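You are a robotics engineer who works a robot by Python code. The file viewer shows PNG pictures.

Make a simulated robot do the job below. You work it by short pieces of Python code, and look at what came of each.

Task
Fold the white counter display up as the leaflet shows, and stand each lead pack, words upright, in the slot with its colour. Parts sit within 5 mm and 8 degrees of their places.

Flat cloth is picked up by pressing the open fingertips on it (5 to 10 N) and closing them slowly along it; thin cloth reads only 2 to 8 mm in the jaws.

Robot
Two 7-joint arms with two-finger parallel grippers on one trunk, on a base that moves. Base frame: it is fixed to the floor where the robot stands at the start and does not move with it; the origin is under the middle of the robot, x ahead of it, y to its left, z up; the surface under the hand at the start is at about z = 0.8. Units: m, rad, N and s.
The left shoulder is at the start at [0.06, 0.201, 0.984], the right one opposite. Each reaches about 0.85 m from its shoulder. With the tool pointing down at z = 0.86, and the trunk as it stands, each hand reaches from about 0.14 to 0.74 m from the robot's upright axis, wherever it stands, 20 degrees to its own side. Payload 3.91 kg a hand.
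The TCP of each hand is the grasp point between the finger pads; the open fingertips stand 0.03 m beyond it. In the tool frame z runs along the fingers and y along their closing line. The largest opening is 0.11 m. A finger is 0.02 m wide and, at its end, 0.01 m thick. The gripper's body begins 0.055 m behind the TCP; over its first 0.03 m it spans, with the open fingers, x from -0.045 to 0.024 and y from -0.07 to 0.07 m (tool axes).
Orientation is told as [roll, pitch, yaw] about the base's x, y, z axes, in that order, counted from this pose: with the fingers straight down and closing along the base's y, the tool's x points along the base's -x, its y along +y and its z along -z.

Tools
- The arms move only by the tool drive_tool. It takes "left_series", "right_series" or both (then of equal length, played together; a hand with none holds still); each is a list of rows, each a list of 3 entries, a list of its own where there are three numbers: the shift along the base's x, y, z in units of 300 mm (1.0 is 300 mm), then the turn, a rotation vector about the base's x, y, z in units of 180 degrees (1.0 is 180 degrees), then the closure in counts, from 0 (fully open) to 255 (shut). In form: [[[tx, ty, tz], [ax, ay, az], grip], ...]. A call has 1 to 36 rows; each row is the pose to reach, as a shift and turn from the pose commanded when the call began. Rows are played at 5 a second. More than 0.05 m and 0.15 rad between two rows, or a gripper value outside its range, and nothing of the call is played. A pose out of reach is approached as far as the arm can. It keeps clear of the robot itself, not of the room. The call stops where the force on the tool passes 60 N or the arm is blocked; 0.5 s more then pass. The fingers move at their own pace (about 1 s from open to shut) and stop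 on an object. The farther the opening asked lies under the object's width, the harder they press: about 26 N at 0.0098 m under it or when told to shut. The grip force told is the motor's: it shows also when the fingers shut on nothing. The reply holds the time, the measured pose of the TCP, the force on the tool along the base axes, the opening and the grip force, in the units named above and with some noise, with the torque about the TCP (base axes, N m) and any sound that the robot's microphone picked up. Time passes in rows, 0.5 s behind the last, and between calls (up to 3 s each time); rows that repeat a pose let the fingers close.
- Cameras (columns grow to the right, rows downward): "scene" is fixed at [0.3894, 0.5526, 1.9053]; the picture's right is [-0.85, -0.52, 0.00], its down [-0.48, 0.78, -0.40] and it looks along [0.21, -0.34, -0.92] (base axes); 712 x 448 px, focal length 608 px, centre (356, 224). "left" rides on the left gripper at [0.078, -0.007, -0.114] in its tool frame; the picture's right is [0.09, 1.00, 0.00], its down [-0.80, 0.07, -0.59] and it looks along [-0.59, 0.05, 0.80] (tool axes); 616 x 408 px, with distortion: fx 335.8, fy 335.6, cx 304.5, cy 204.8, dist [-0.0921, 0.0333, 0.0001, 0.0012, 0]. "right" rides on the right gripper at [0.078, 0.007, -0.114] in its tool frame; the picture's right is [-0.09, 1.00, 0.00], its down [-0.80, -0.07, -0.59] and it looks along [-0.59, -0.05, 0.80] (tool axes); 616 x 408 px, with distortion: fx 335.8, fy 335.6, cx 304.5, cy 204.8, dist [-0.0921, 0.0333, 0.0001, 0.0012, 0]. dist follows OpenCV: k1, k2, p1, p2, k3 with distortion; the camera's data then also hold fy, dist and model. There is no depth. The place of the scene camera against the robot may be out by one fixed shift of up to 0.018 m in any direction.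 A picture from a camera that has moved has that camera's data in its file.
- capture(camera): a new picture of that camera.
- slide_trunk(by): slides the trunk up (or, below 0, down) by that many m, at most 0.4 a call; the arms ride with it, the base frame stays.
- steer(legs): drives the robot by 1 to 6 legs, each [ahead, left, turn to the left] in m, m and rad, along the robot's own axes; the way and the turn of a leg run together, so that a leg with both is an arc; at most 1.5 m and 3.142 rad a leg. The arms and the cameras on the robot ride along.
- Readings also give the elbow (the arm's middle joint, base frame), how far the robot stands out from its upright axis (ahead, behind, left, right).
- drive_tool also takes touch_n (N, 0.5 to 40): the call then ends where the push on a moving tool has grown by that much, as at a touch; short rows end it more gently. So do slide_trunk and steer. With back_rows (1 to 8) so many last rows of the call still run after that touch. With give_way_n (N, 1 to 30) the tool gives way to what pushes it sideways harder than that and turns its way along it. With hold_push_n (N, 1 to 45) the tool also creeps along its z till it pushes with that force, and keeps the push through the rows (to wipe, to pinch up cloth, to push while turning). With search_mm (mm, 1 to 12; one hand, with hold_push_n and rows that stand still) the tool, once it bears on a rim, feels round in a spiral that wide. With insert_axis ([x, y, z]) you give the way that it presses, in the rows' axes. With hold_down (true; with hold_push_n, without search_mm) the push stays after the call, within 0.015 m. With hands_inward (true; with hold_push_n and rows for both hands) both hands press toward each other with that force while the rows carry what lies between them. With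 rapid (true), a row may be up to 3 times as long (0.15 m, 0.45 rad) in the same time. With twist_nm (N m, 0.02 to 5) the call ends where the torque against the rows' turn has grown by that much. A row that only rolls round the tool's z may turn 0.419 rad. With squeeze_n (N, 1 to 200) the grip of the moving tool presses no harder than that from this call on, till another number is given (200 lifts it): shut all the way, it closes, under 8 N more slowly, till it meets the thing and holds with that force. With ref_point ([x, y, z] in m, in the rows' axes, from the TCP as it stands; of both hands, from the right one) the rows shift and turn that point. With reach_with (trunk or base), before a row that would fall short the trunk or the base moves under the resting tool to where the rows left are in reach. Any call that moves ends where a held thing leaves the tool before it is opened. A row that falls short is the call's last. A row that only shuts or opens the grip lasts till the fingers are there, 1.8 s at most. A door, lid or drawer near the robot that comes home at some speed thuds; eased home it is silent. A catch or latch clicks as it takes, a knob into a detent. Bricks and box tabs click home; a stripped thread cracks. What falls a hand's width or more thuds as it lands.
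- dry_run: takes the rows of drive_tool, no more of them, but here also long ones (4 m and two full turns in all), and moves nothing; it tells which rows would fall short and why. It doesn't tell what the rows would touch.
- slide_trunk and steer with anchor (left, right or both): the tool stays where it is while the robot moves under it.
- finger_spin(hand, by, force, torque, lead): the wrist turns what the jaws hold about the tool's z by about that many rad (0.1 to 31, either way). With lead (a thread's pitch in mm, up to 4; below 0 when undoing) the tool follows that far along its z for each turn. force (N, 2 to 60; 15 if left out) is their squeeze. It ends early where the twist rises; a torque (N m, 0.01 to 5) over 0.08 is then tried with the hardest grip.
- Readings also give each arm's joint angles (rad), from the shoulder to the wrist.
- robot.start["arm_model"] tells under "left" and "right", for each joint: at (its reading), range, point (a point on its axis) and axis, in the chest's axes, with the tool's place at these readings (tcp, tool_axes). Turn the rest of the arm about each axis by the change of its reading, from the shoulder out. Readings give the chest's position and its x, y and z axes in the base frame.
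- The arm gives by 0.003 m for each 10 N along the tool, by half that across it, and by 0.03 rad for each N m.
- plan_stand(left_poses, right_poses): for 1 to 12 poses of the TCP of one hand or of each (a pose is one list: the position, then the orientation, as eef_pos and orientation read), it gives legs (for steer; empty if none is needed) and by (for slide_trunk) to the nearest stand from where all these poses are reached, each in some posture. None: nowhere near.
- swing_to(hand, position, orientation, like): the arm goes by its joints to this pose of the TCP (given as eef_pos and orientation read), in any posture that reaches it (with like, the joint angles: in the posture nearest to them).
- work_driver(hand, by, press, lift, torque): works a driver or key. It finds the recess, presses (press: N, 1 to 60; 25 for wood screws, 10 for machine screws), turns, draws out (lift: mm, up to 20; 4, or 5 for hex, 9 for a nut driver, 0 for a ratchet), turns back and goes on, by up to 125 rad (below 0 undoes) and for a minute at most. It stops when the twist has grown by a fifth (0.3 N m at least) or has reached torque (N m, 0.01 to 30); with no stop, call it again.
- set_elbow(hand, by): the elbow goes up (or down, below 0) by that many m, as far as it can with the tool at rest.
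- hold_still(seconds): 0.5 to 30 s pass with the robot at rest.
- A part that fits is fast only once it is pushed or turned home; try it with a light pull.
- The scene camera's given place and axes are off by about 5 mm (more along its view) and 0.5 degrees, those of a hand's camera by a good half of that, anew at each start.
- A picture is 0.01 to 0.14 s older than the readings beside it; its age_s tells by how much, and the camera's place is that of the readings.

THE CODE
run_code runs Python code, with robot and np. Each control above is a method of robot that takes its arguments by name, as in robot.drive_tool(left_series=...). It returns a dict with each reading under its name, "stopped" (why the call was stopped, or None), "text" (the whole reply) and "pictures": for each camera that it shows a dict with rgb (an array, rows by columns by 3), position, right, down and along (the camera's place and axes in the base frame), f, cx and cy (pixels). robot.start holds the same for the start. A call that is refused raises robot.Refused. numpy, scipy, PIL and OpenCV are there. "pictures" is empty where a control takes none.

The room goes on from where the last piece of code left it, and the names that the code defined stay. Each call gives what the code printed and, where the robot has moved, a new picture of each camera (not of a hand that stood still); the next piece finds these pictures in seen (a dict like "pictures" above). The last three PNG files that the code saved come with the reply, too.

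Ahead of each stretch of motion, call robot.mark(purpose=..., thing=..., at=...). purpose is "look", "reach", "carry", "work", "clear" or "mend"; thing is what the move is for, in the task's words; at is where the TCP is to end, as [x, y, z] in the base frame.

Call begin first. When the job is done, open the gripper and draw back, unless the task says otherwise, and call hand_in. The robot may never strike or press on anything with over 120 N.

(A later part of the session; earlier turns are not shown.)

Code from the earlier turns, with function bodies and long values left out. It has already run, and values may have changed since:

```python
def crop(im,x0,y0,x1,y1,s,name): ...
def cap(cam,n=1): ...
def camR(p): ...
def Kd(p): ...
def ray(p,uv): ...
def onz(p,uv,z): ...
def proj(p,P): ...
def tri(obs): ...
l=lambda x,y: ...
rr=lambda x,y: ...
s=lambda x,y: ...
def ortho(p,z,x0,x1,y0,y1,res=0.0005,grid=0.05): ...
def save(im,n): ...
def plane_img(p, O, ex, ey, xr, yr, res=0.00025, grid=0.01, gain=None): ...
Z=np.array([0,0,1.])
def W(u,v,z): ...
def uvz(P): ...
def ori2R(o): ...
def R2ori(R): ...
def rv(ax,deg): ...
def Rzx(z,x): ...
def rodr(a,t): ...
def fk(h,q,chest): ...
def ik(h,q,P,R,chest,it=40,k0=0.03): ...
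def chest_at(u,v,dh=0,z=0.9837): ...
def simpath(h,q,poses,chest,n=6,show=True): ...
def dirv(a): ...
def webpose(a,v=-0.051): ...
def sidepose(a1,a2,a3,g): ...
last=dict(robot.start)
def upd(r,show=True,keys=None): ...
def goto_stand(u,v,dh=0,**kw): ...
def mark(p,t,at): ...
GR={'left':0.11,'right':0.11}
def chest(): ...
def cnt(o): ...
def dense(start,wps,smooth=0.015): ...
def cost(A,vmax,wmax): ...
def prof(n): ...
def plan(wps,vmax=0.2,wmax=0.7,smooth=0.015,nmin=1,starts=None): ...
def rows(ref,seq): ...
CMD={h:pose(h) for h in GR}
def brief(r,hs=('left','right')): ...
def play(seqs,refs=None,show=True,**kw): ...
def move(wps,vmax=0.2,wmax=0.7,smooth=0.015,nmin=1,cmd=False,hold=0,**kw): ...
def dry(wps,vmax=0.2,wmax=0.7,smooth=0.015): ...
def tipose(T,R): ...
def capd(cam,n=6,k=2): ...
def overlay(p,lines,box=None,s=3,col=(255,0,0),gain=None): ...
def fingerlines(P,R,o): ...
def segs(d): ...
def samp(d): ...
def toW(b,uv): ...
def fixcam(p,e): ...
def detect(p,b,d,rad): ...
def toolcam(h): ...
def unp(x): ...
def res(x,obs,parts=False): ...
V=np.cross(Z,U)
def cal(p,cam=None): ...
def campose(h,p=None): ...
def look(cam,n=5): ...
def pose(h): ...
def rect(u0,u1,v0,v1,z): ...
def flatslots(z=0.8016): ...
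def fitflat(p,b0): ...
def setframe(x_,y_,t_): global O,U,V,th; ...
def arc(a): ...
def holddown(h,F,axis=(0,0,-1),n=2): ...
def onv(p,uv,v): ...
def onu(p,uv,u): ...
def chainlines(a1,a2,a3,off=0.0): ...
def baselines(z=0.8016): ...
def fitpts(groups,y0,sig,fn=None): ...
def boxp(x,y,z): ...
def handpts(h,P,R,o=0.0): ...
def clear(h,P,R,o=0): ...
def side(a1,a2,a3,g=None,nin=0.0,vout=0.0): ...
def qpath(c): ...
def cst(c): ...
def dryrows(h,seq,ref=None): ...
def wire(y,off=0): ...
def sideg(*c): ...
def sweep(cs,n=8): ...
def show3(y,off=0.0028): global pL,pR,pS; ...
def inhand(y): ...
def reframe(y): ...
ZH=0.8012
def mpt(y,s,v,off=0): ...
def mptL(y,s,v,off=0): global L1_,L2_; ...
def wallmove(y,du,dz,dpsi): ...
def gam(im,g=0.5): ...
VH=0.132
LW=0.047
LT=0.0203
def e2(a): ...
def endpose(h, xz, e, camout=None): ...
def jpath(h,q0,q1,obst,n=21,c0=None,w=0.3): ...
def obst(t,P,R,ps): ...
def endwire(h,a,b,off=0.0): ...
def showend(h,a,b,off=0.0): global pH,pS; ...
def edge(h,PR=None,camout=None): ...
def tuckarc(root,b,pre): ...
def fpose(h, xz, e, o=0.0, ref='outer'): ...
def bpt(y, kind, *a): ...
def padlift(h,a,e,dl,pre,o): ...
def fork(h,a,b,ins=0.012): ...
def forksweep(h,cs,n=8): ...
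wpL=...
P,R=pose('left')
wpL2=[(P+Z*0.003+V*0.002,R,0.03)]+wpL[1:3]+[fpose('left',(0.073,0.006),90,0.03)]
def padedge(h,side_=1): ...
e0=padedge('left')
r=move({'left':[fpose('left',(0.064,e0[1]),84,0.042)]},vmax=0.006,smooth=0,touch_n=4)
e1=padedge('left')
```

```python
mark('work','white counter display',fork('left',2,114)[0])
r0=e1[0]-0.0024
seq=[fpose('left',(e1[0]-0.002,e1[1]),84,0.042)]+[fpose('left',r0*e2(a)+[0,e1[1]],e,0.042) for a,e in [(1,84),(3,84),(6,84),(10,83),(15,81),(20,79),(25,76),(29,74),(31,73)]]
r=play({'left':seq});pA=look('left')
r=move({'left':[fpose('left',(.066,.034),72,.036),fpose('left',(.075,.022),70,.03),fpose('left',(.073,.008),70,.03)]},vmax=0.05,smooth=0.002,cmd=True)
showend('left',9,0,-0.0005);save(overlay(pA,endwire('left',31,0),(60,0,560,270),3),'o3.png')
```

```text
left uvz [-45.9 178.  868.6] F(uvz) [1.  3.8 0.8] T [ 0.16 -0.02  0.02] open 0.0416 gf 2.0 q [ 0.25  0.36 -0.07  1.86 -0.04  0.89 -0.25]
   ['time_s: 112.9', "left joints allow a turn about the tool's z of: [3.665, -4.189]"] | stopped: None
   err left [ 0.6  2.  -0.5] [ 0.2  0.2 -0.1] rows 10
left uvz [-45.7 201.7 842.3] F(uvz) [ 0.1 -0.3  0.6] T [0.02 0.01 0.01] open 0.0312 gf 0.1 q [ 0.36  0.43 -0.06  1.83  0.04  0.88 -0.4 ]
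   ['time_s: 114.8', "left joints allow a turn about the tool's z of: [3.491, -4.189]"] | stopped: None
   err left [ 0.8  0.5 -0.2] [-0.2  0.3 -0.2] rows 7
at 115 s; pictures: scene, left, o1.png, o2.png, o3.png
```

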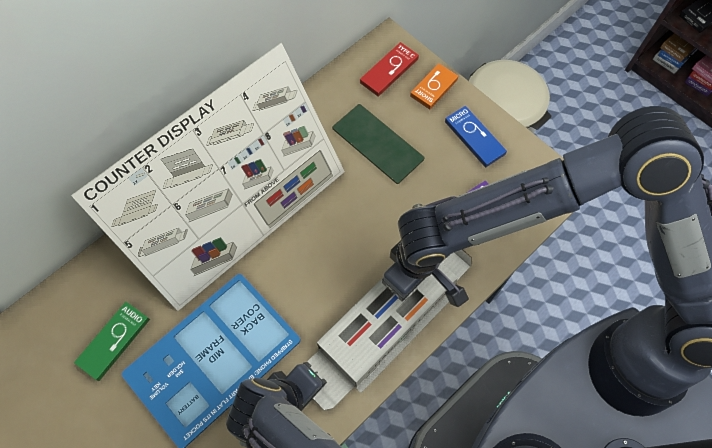

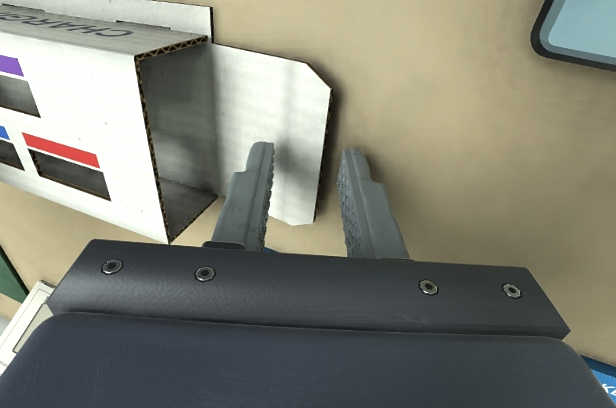

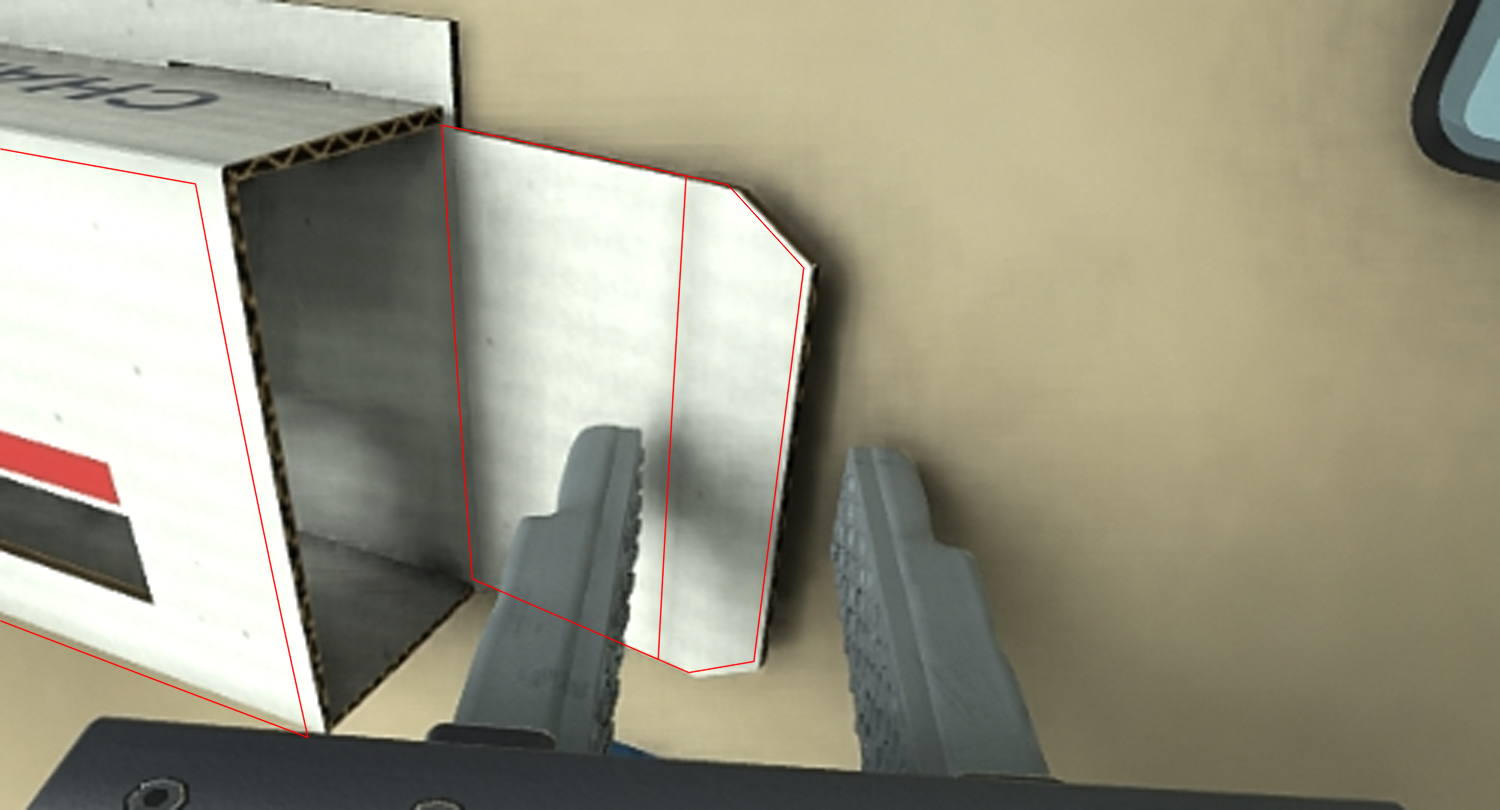

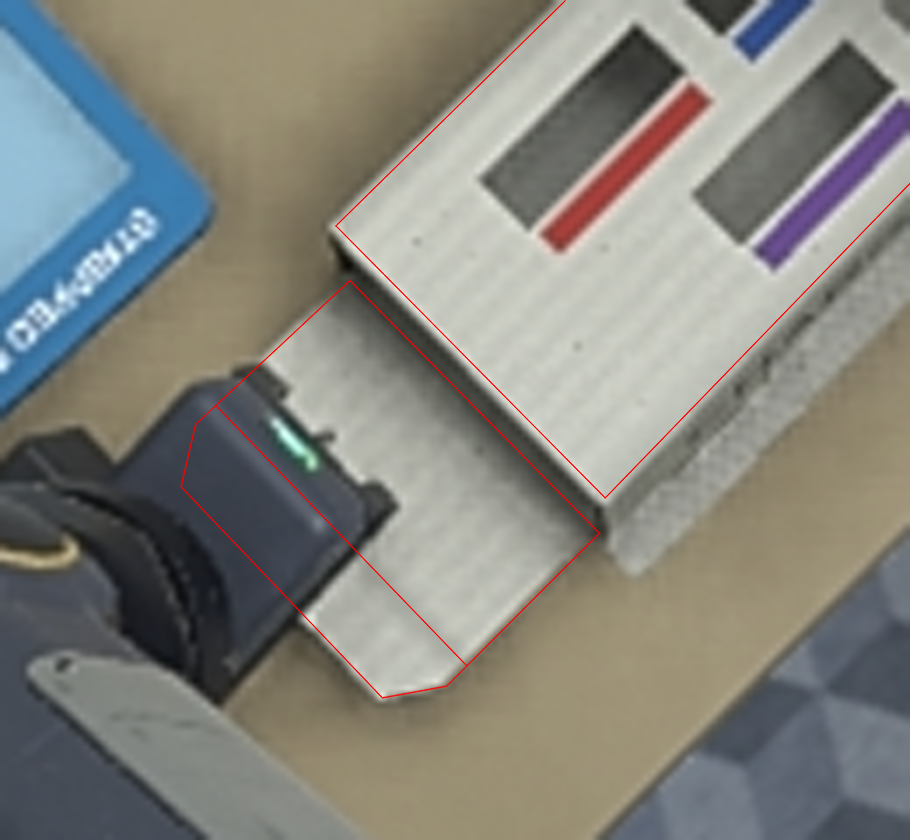

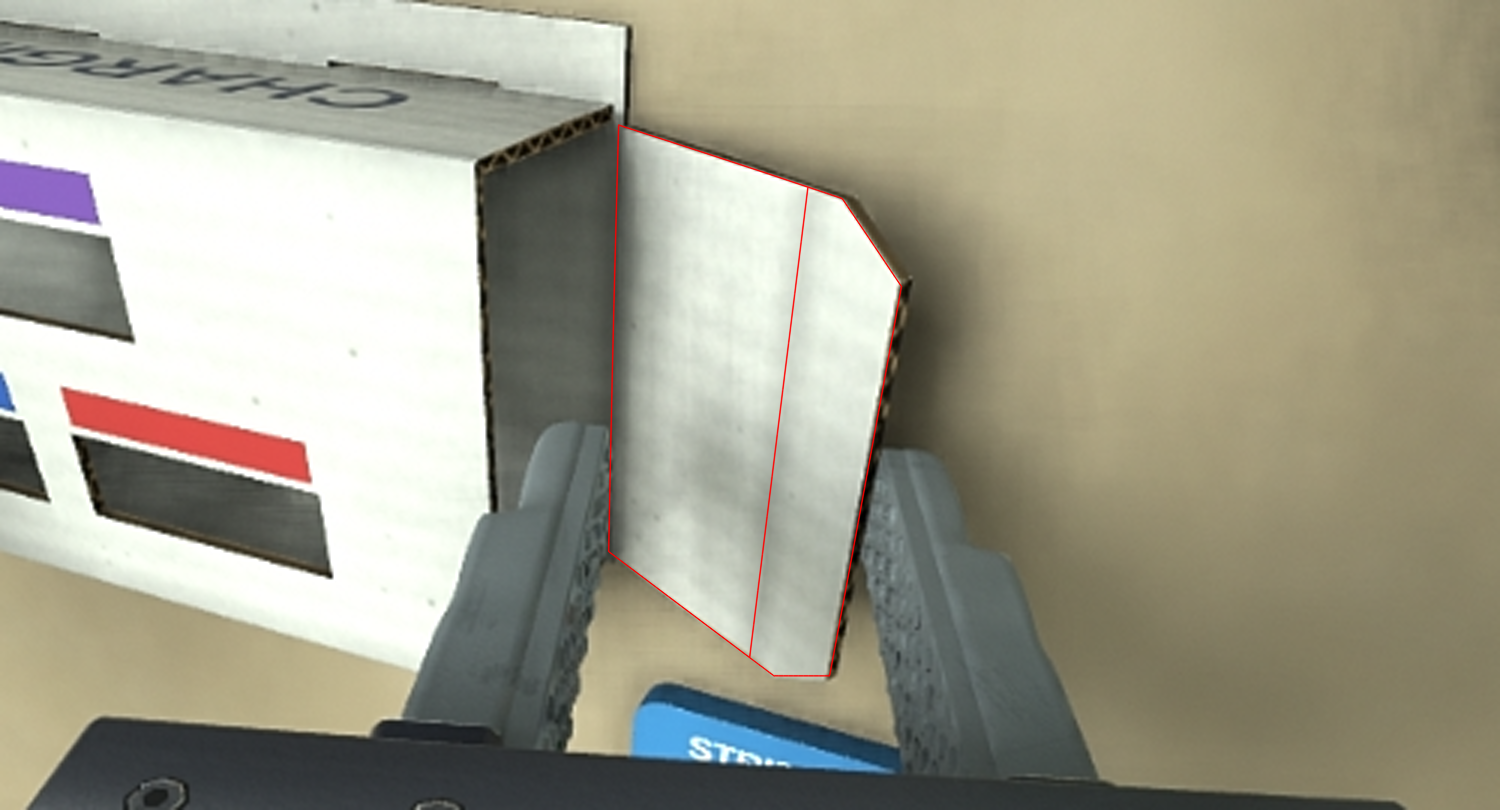

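```python
h='left'
wp=[padlift(h,8,70,.0045,-.004,.03),padlift(h,8.5,70,.004,.0015,.03),padlift(h,14,63,.0045,.002,.026),padlift(h,24,51,.006,.001,.02),padlift(h,34,45,.010,0,.014),padlift(h,41,42,.011,0,.012)]
r=dryrows(h,wp+forksweep(h,[(41,1),(22,45),(8,80),(2,114)],3))
r=move({h:wp},vmax=0.03,wmax=0.25,smooth=0.0005)
showend(h,41,0,0.0)
```

```text
15 every row is in reach
left uvz [-46.2 194.7 861.2] F(uvz) [-0.4  2.4 -1. ] T [0.05 0.   0.  ] open 0.0138 gf 1.0 q [ 0.66  0.52  0.08  1.7   0.41  1.19 -0.75]
   ['time_s: 117.9', "left joints allow a turn about the tool's z of: [3.491, -4.189]"] | stopped: None
   err left [ 0.3  0.9 -0.3] [ 0.3 -0.2  0. ] rows 14
at 118 s; pictures: scene, left, o1.png, o2.png
```

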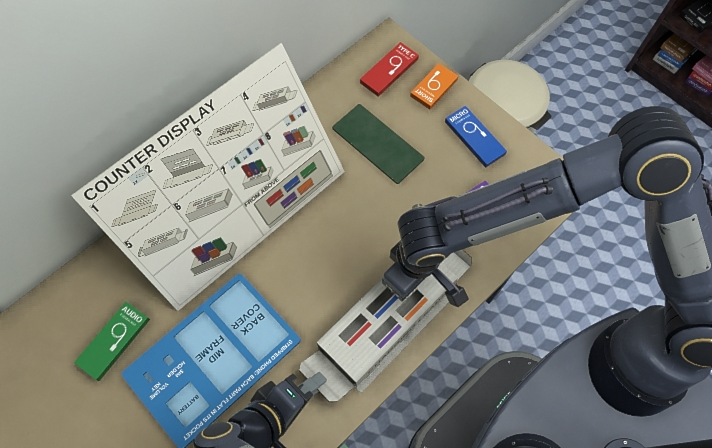

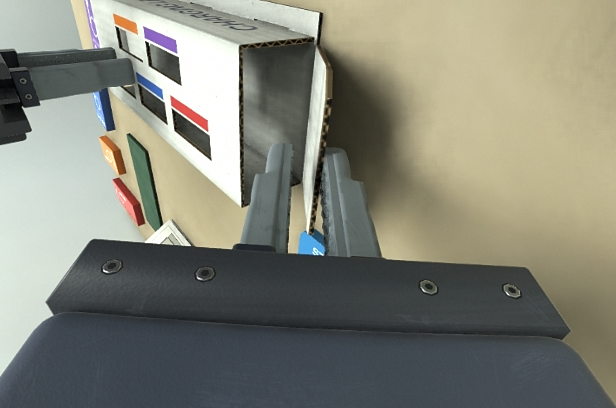

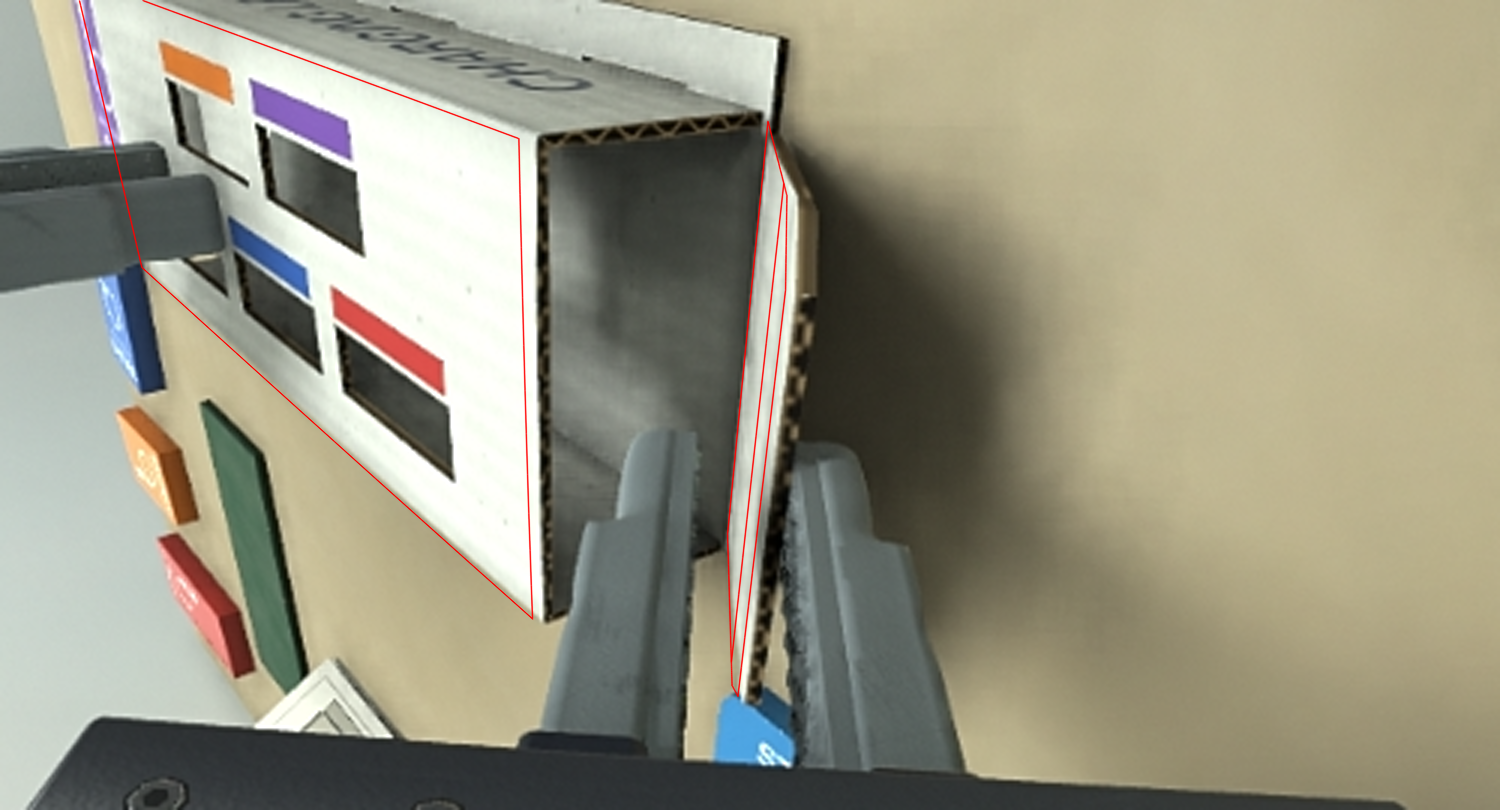

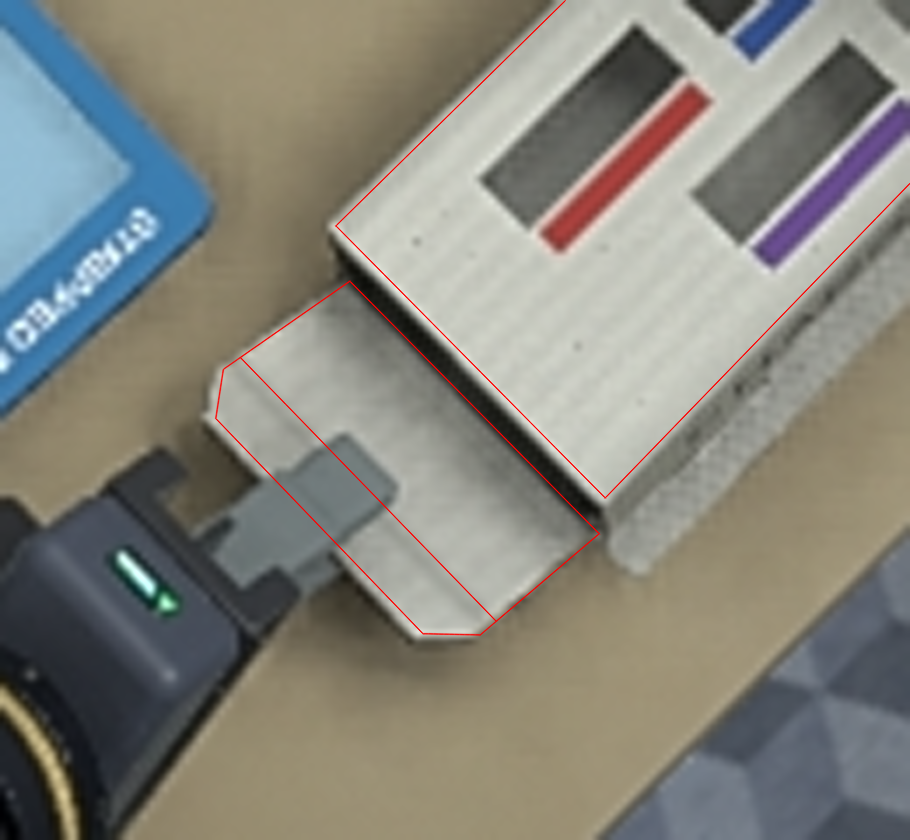

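```python
XO={'left':0.0012,'right':0.0008}
_fpose=fpose
def fpose(h,xz,e,o=0.0,ref='outer'): return _fpose(h,np.array(xz)+[XO[h],0],e,o,ref)
def Cpt(a,b,d): return LW*e2(a)+d*e2(a+b)+0.0014*e2(a+b-90)
def bpose(h,xz,e): return fpose(h,np.array(xz)+0.010*e2(e-90),e,0.0,'mid')   # xz: box-side edge of the shut fingertips
def bedge(h):
    P,R=pose(h);g=1 if h=='left' else -1;q=uvz(P+R[:,2]*0.03-R[:,1]*g*0.010);return np.array([g*q[1]-VH-XO[h],q[2]-ZH])
r=play({h:[fork(h,41,1)]*3})
if 0.001<last[h+'_opening']<0.005:
    r=move({h:forksweep(h,[(41,1),(22,45),(8,80),(2,113)])},vmax=0.04,wmax=0.4,smooth=0.001,cmd=True)
    st=Cpt(9,55,LT)-0.0083*e2(110)+[0.005,0]
    mark('reach','white counter display',bpose(h,st,110)[0])
    GR[h]=0.012
    r=move({h:[fpose(h,(.050,.013),108,.026,'mid'),fpose(h,(.054,.019),102,.028,'mid'),fpose(h,(.053,.038),102,.022,'mid'),bpose(h,(.064,.036),106),bpose(h,st+[0,0.008],110)]},vmax=0.04,wmax=0.35,smooth=0.002,cmd=True)
showend(h,9,55,0.0)
```

```text
left uvz [-47.  196.3 858. ] F(uvz) [ 0.9  2.9 -0.1] T [ 0.03 -0.03  0.02] open 0.0021 gf 25.6 q [ 0.66  0.54  0.08  1.7   0.41  1.2  -0.75]
   ['time_s: 118.6', "left joints allow a turn about the tool's z of: [3.491, -4.189]"] | stopped: None
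   err left [-0.5 -0.9  0.4] [-0.1  0.3  0.1] rows 3
left uvz [-46.6 162.6 839.2] F(uvz) [-0.2  2.1  2.8] T [ 0.03 -0.12  0.03] open 0.0023 gf 25.7 q [-0.39  0.58 -0.4   1.97 -0.78  0.86  0.69]
   ['time_s: 122.5', "left joints allow a turn about the tool's z of: [3.84, -3.665]"] | stopped: None
   err left [-0.1 -1.4  1.6] [-0.4 -0.1  0. ] rows 18
left uvz [-45.6 195.5 858.3] F(uvz) [-0.7 -0.4  0.2] T [ 0.   -0.01  0.02] open 0.0 gf 19.5 q [-0.27  0.47 -0.37  1.95 -0.73  0.86  0.5 ]
   ['time_s: 124.9', "left joints allow a turn about the tool's z of: [3.665, -4.014]"] | stopped: None
   err left [ 0.9 -1.2  0.4] [-0.3  0.1  0.2] rows 11
at 125 s; pictures: scene, left, o1.png, o2.png
```

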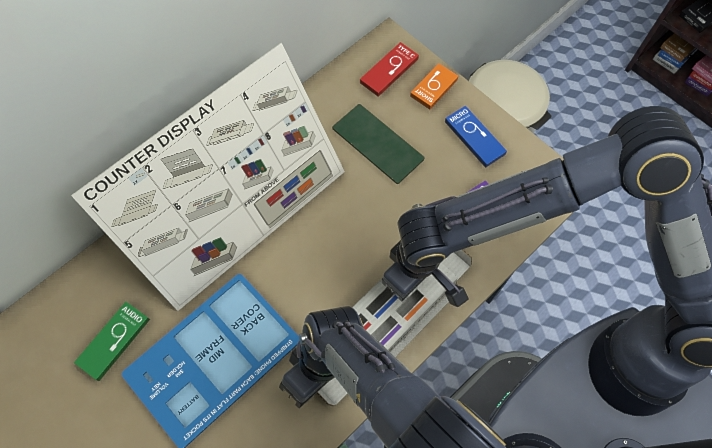

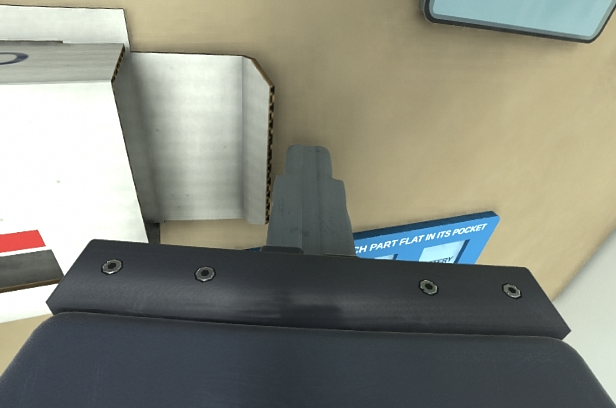

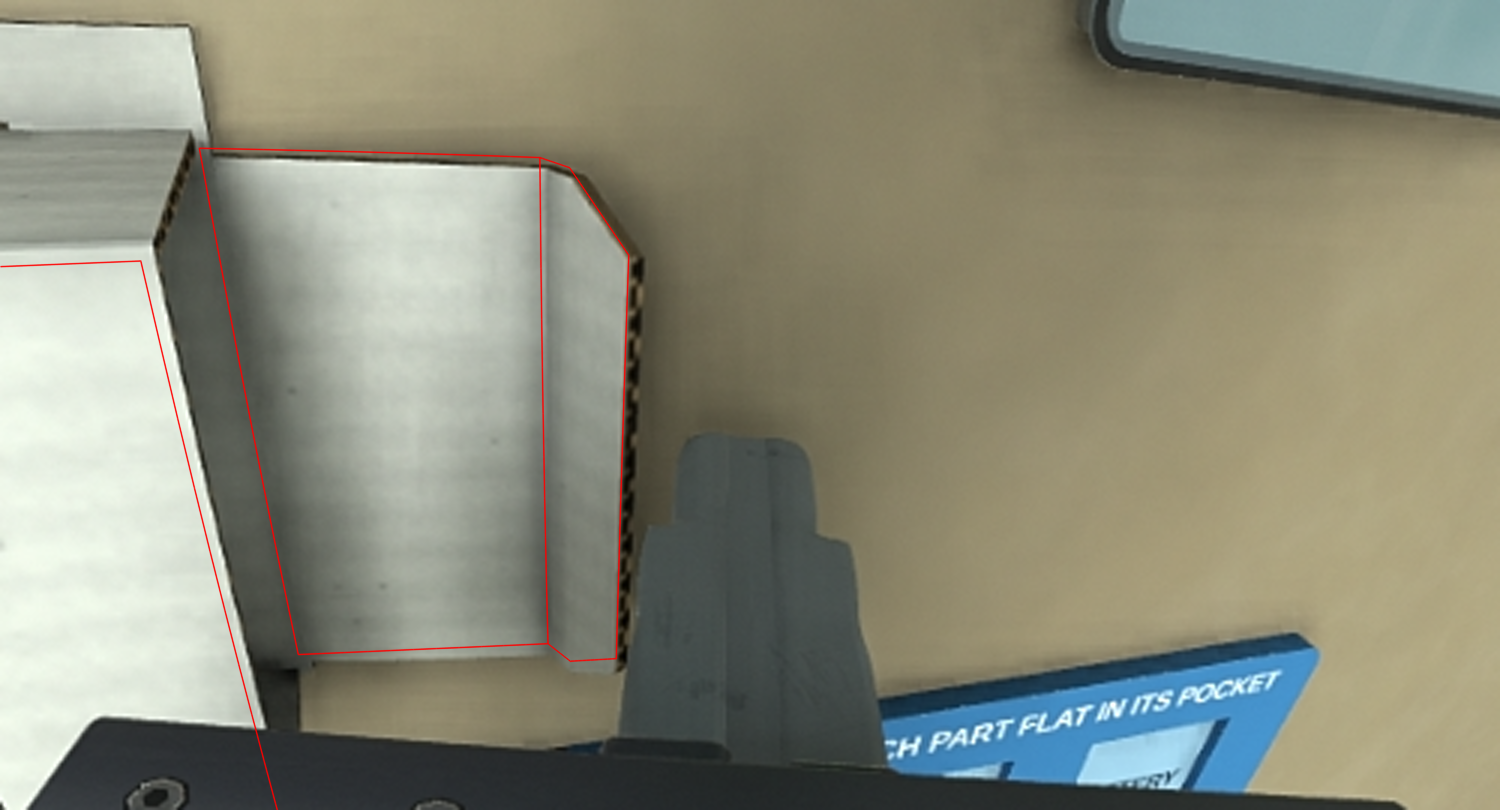

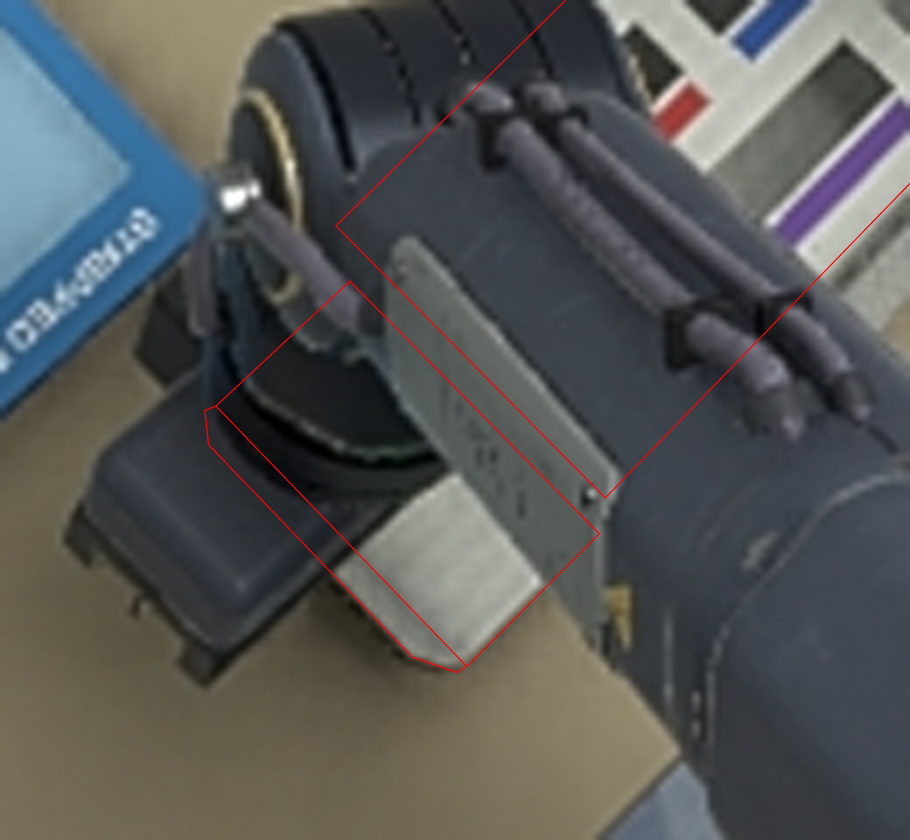

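```python
_endwire=endwire
def endwire(h,a,b,off=0.0):
    g=1 if h=='left' else -1
    return [[p+g*V*XO[h] for p in L] for L in _endwire(h,a,b,off)]
def push(h,a,b,e,d=0.012,pre=0.0012): return bpose(h,Cpt(a,b,d)-pre*e2(a+5),e)
def pushsweep(h,cs,n=5,**k): return [push(h,*(np.array(a)+(np.array(b)-a)*t),**k) for a,b in zip(cs[:-1],cs[1:]) for t in np.linspace(0,1,n+1)[1:]]
mark('work','white counter display',bpose(h,(-.004,.058),30)[0])
wp=[bpose(h,st-[.001,0],110),bpose(h,Cpt(9,57,LT)-0.0083*e2(110),110),bpose(h,Cpt(8,80,LT)-0.0083*e2(110),110),push(h,8,102,110)]+pushsweep(h,[(8,102,110),(25,110,106),(35,112,103)])
r=move({h:wp},vmax=0.025,wmax=0.3,smooth=0.0007);print(bedge(h),Cpt(35,112,.012))
showend(h,35,112,0.0014)
```

```text
left uvz [-47.6 165.9 867.2] F(uvz) [1.2 5.7 3.5] T [ 0.19 -0.06 -0.02] open 0.0 gf 20.2 q [-0.26  0.43 -0.31  1.95 -0.62  0.87  0.45]
   ['time_s: 127.6', "left joints allow a turn about the tool's z of: [3.665, -4.014]"] | stopped: None
   err left [-1.1  1.4  0.7] [ 0.5 -0.1  0. ] rows 12
[0.0299 0.0345] [0.0292 0.0347]
at 128 s; pictures: scene, left, o1.png, o2.png
```

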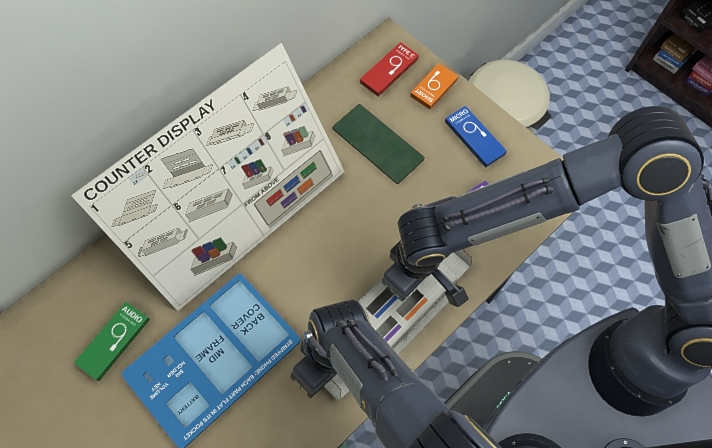

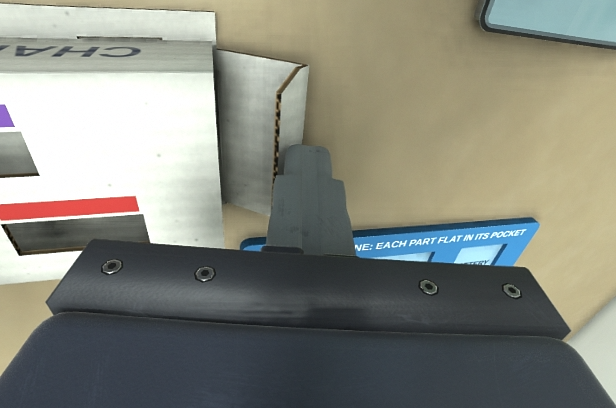

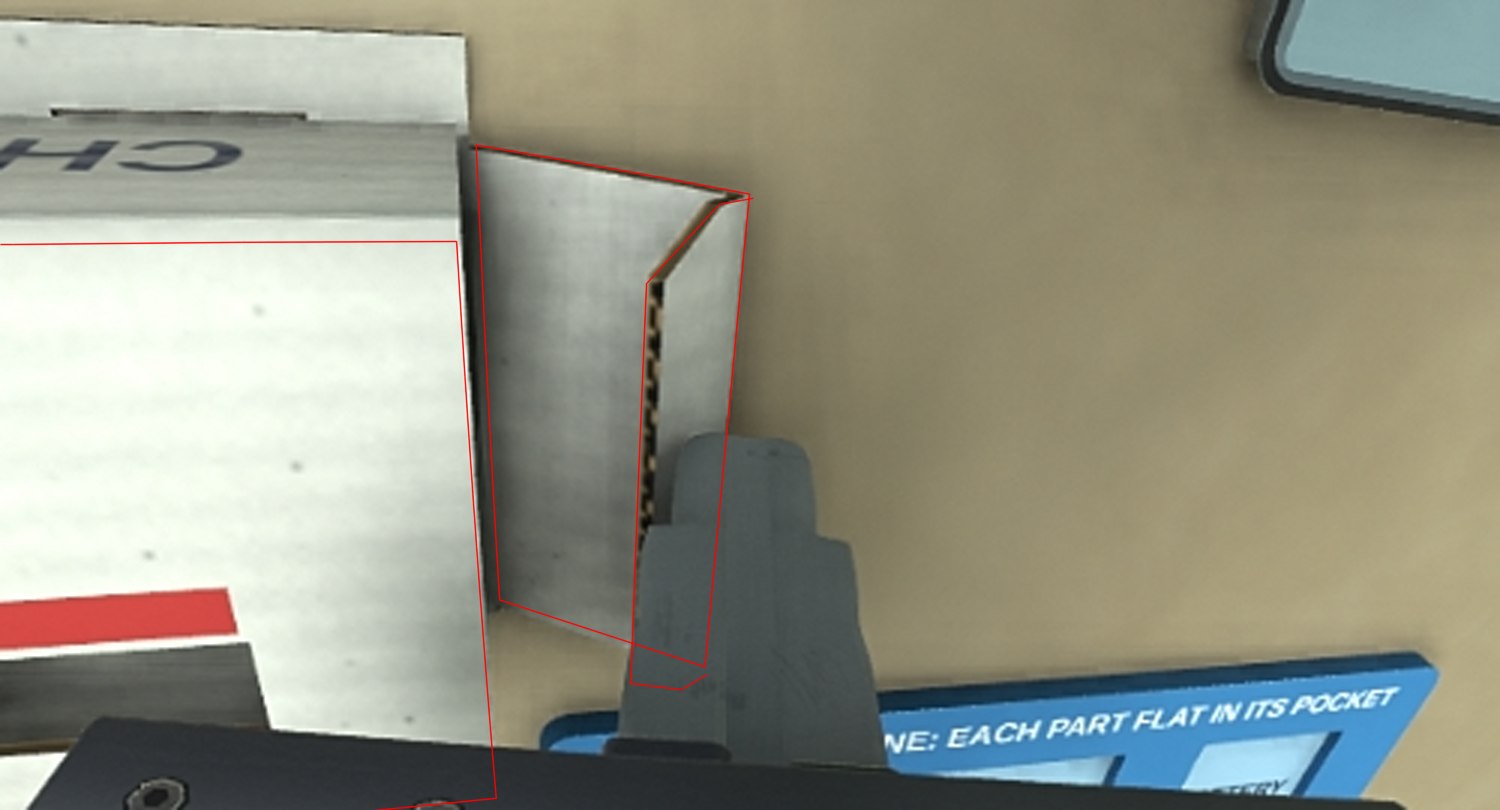

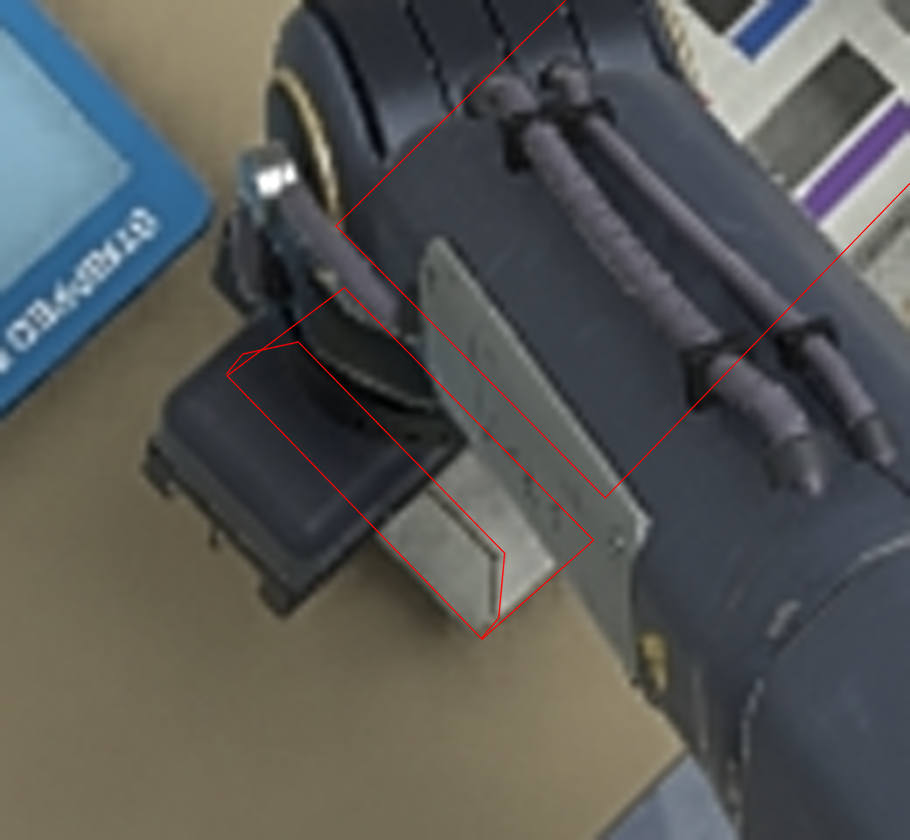

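```python
def meas(h,tip,root,deck=None):
    g=1 if h=='left' else -1;f=lambda uv,u:(lambda q:np.array([g*q[1]-VH-XO[h],q[2]-ZH]))(onu(pH,np.array(uv)/3+[60,0],u))
    t=f(tip,-.0826);r_=f(root,-.0916);print('tip',t*1000,'r',np.linalg.norm(t)*1000,'root',r_*1000,np.linalg.norm(r_)*1000,'a',np.degrees(np.arctan2(r_[1],r_[0])),'phi',np.degrees(np.arctan2(*(t-r_)[::-1])))
    if deck: print('deck',f(deck,-.0937)*1000)
meas(h,(665,283),(750,196),(462,216))
r=move({h:pushsweep(h,[(35,112,103),(46,113,102),(54,113,102)],pre=0.0024)},vmax=0.02,wmax=0.3,smooth=0.0005,cmd=True);print(bedge(h),Cpt(54,113,.012))
showend(h,54,110,0.0014)
```

```text
tip [24.8488 38.9065] r 46.164643455294154 root [39.0995 26.873 ] 47.443963955716264 a 34.500708389486654 phi 139.8219636062684
deck [-1.9368 47.4371]
left uvz [-48.2 152.9 874. ] F(uvz) [2.  5.5 5.5] T [ 0.15 -0.04  0.04] open 0.0 gf 20.2 q [-0.27  0.42 -0.29  1.95 -0.59  0.9   0.45]
   ['time_s: 129.2', "left joints allow a turn about the tool's z of: [3.665, -4.014]"] | stopped: None
   err left [-1.7  1.2  1.3] [ 0.3 -0.1  0.1] rows 6
[0.0163 0.0413] [0.0162 0.0421]
at 129 s; pictures: scene, left, o1.png, o2.png
```

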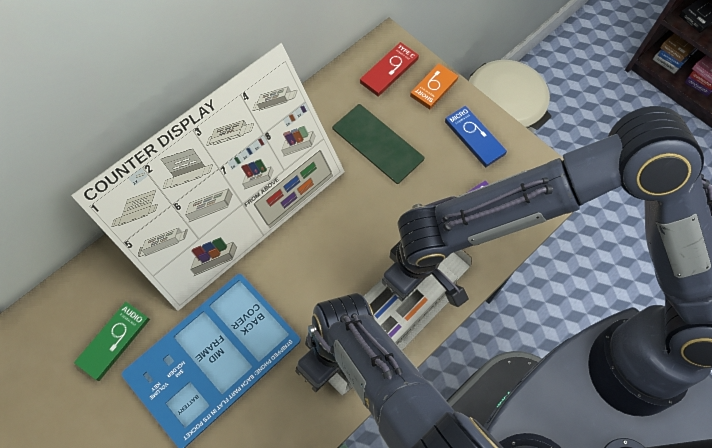

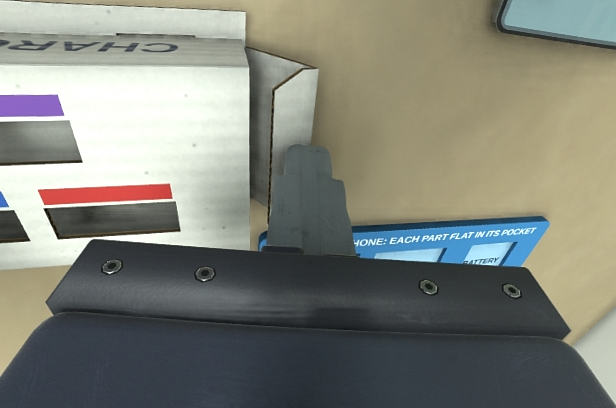

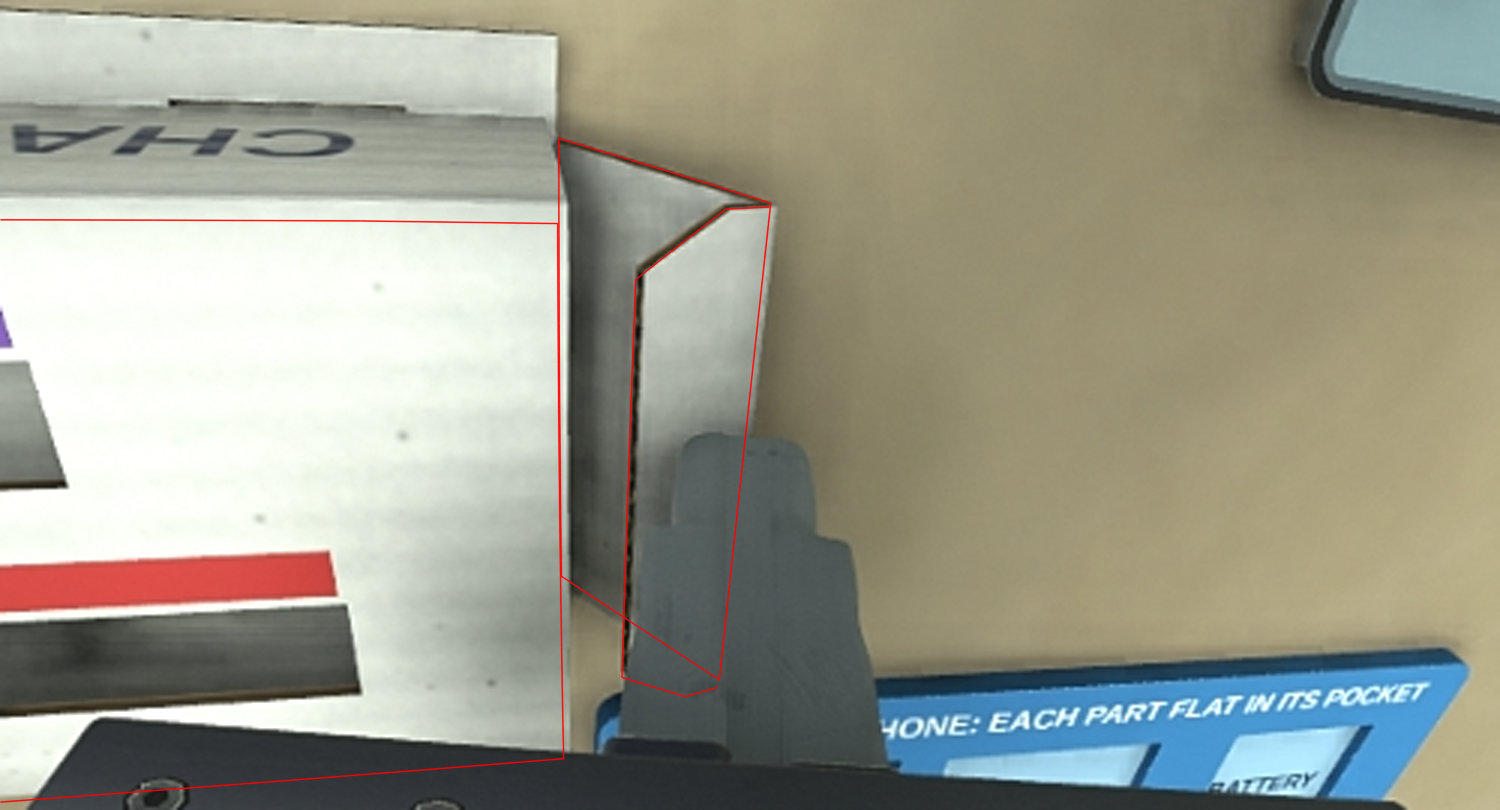

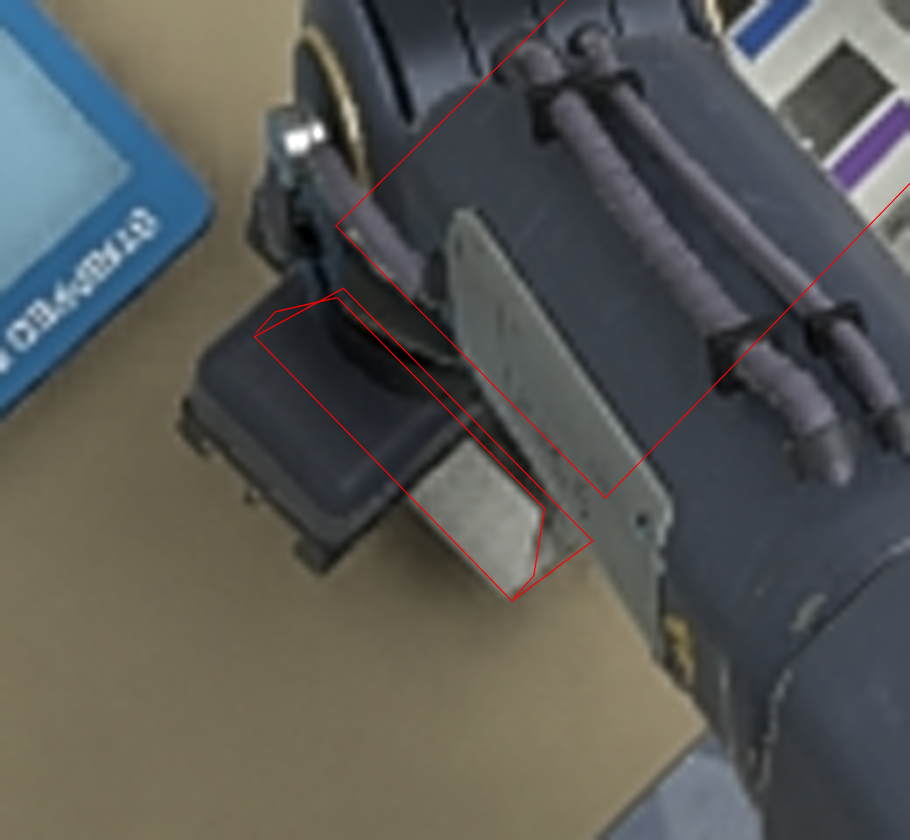

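```python
wp=pushsweep(h,[(54,113,102),(66,112,101),(72,107,100)],pre=0.0024)
print(Cpt(72,107,.012))
r=move({h:wp},vmax=0.015,wmax=0.3,smooth=0.0005,cmd=True);print(bedge(h));brief(r,['right'])
showend(h,71,105,0.0014)
```

```text
[0.0026 0.0463]
left uvz [-47.6 138.8 878. ] F(uvz) [2.6 3.4 4.8] T [ 0.05 -0.05  0.01] open 0.0 gf 19.8 q [-0.28  0.41 -0.27  1.94 -0.56  0.9   0.44]
   ['time_s: 130.9', "left joints allow a turn about the tool's z of: [3.665, -4.014]"] | stopped: None
   err left [-1.1 -1.   1.5] [ 0.4 -0.2 -0.1] rows 7
[0.0012 0.0455]
right uvz [-42.3 -58.1 882.3] F(uvz) [-1.4 -1.4 22.3] T [-0.14  0.01  0.01] open 0.0336 gf 0.2 q [-0.46  0.82  0.26  1.58 -0.55  1.05  0.96]
   ['time_s: 130.9', "left joints allow a turn about the tool's z of: [3.665, -4.014]"] | stopped: None
at 131 s; pictures: scene, left, o1.png, o2.png
```

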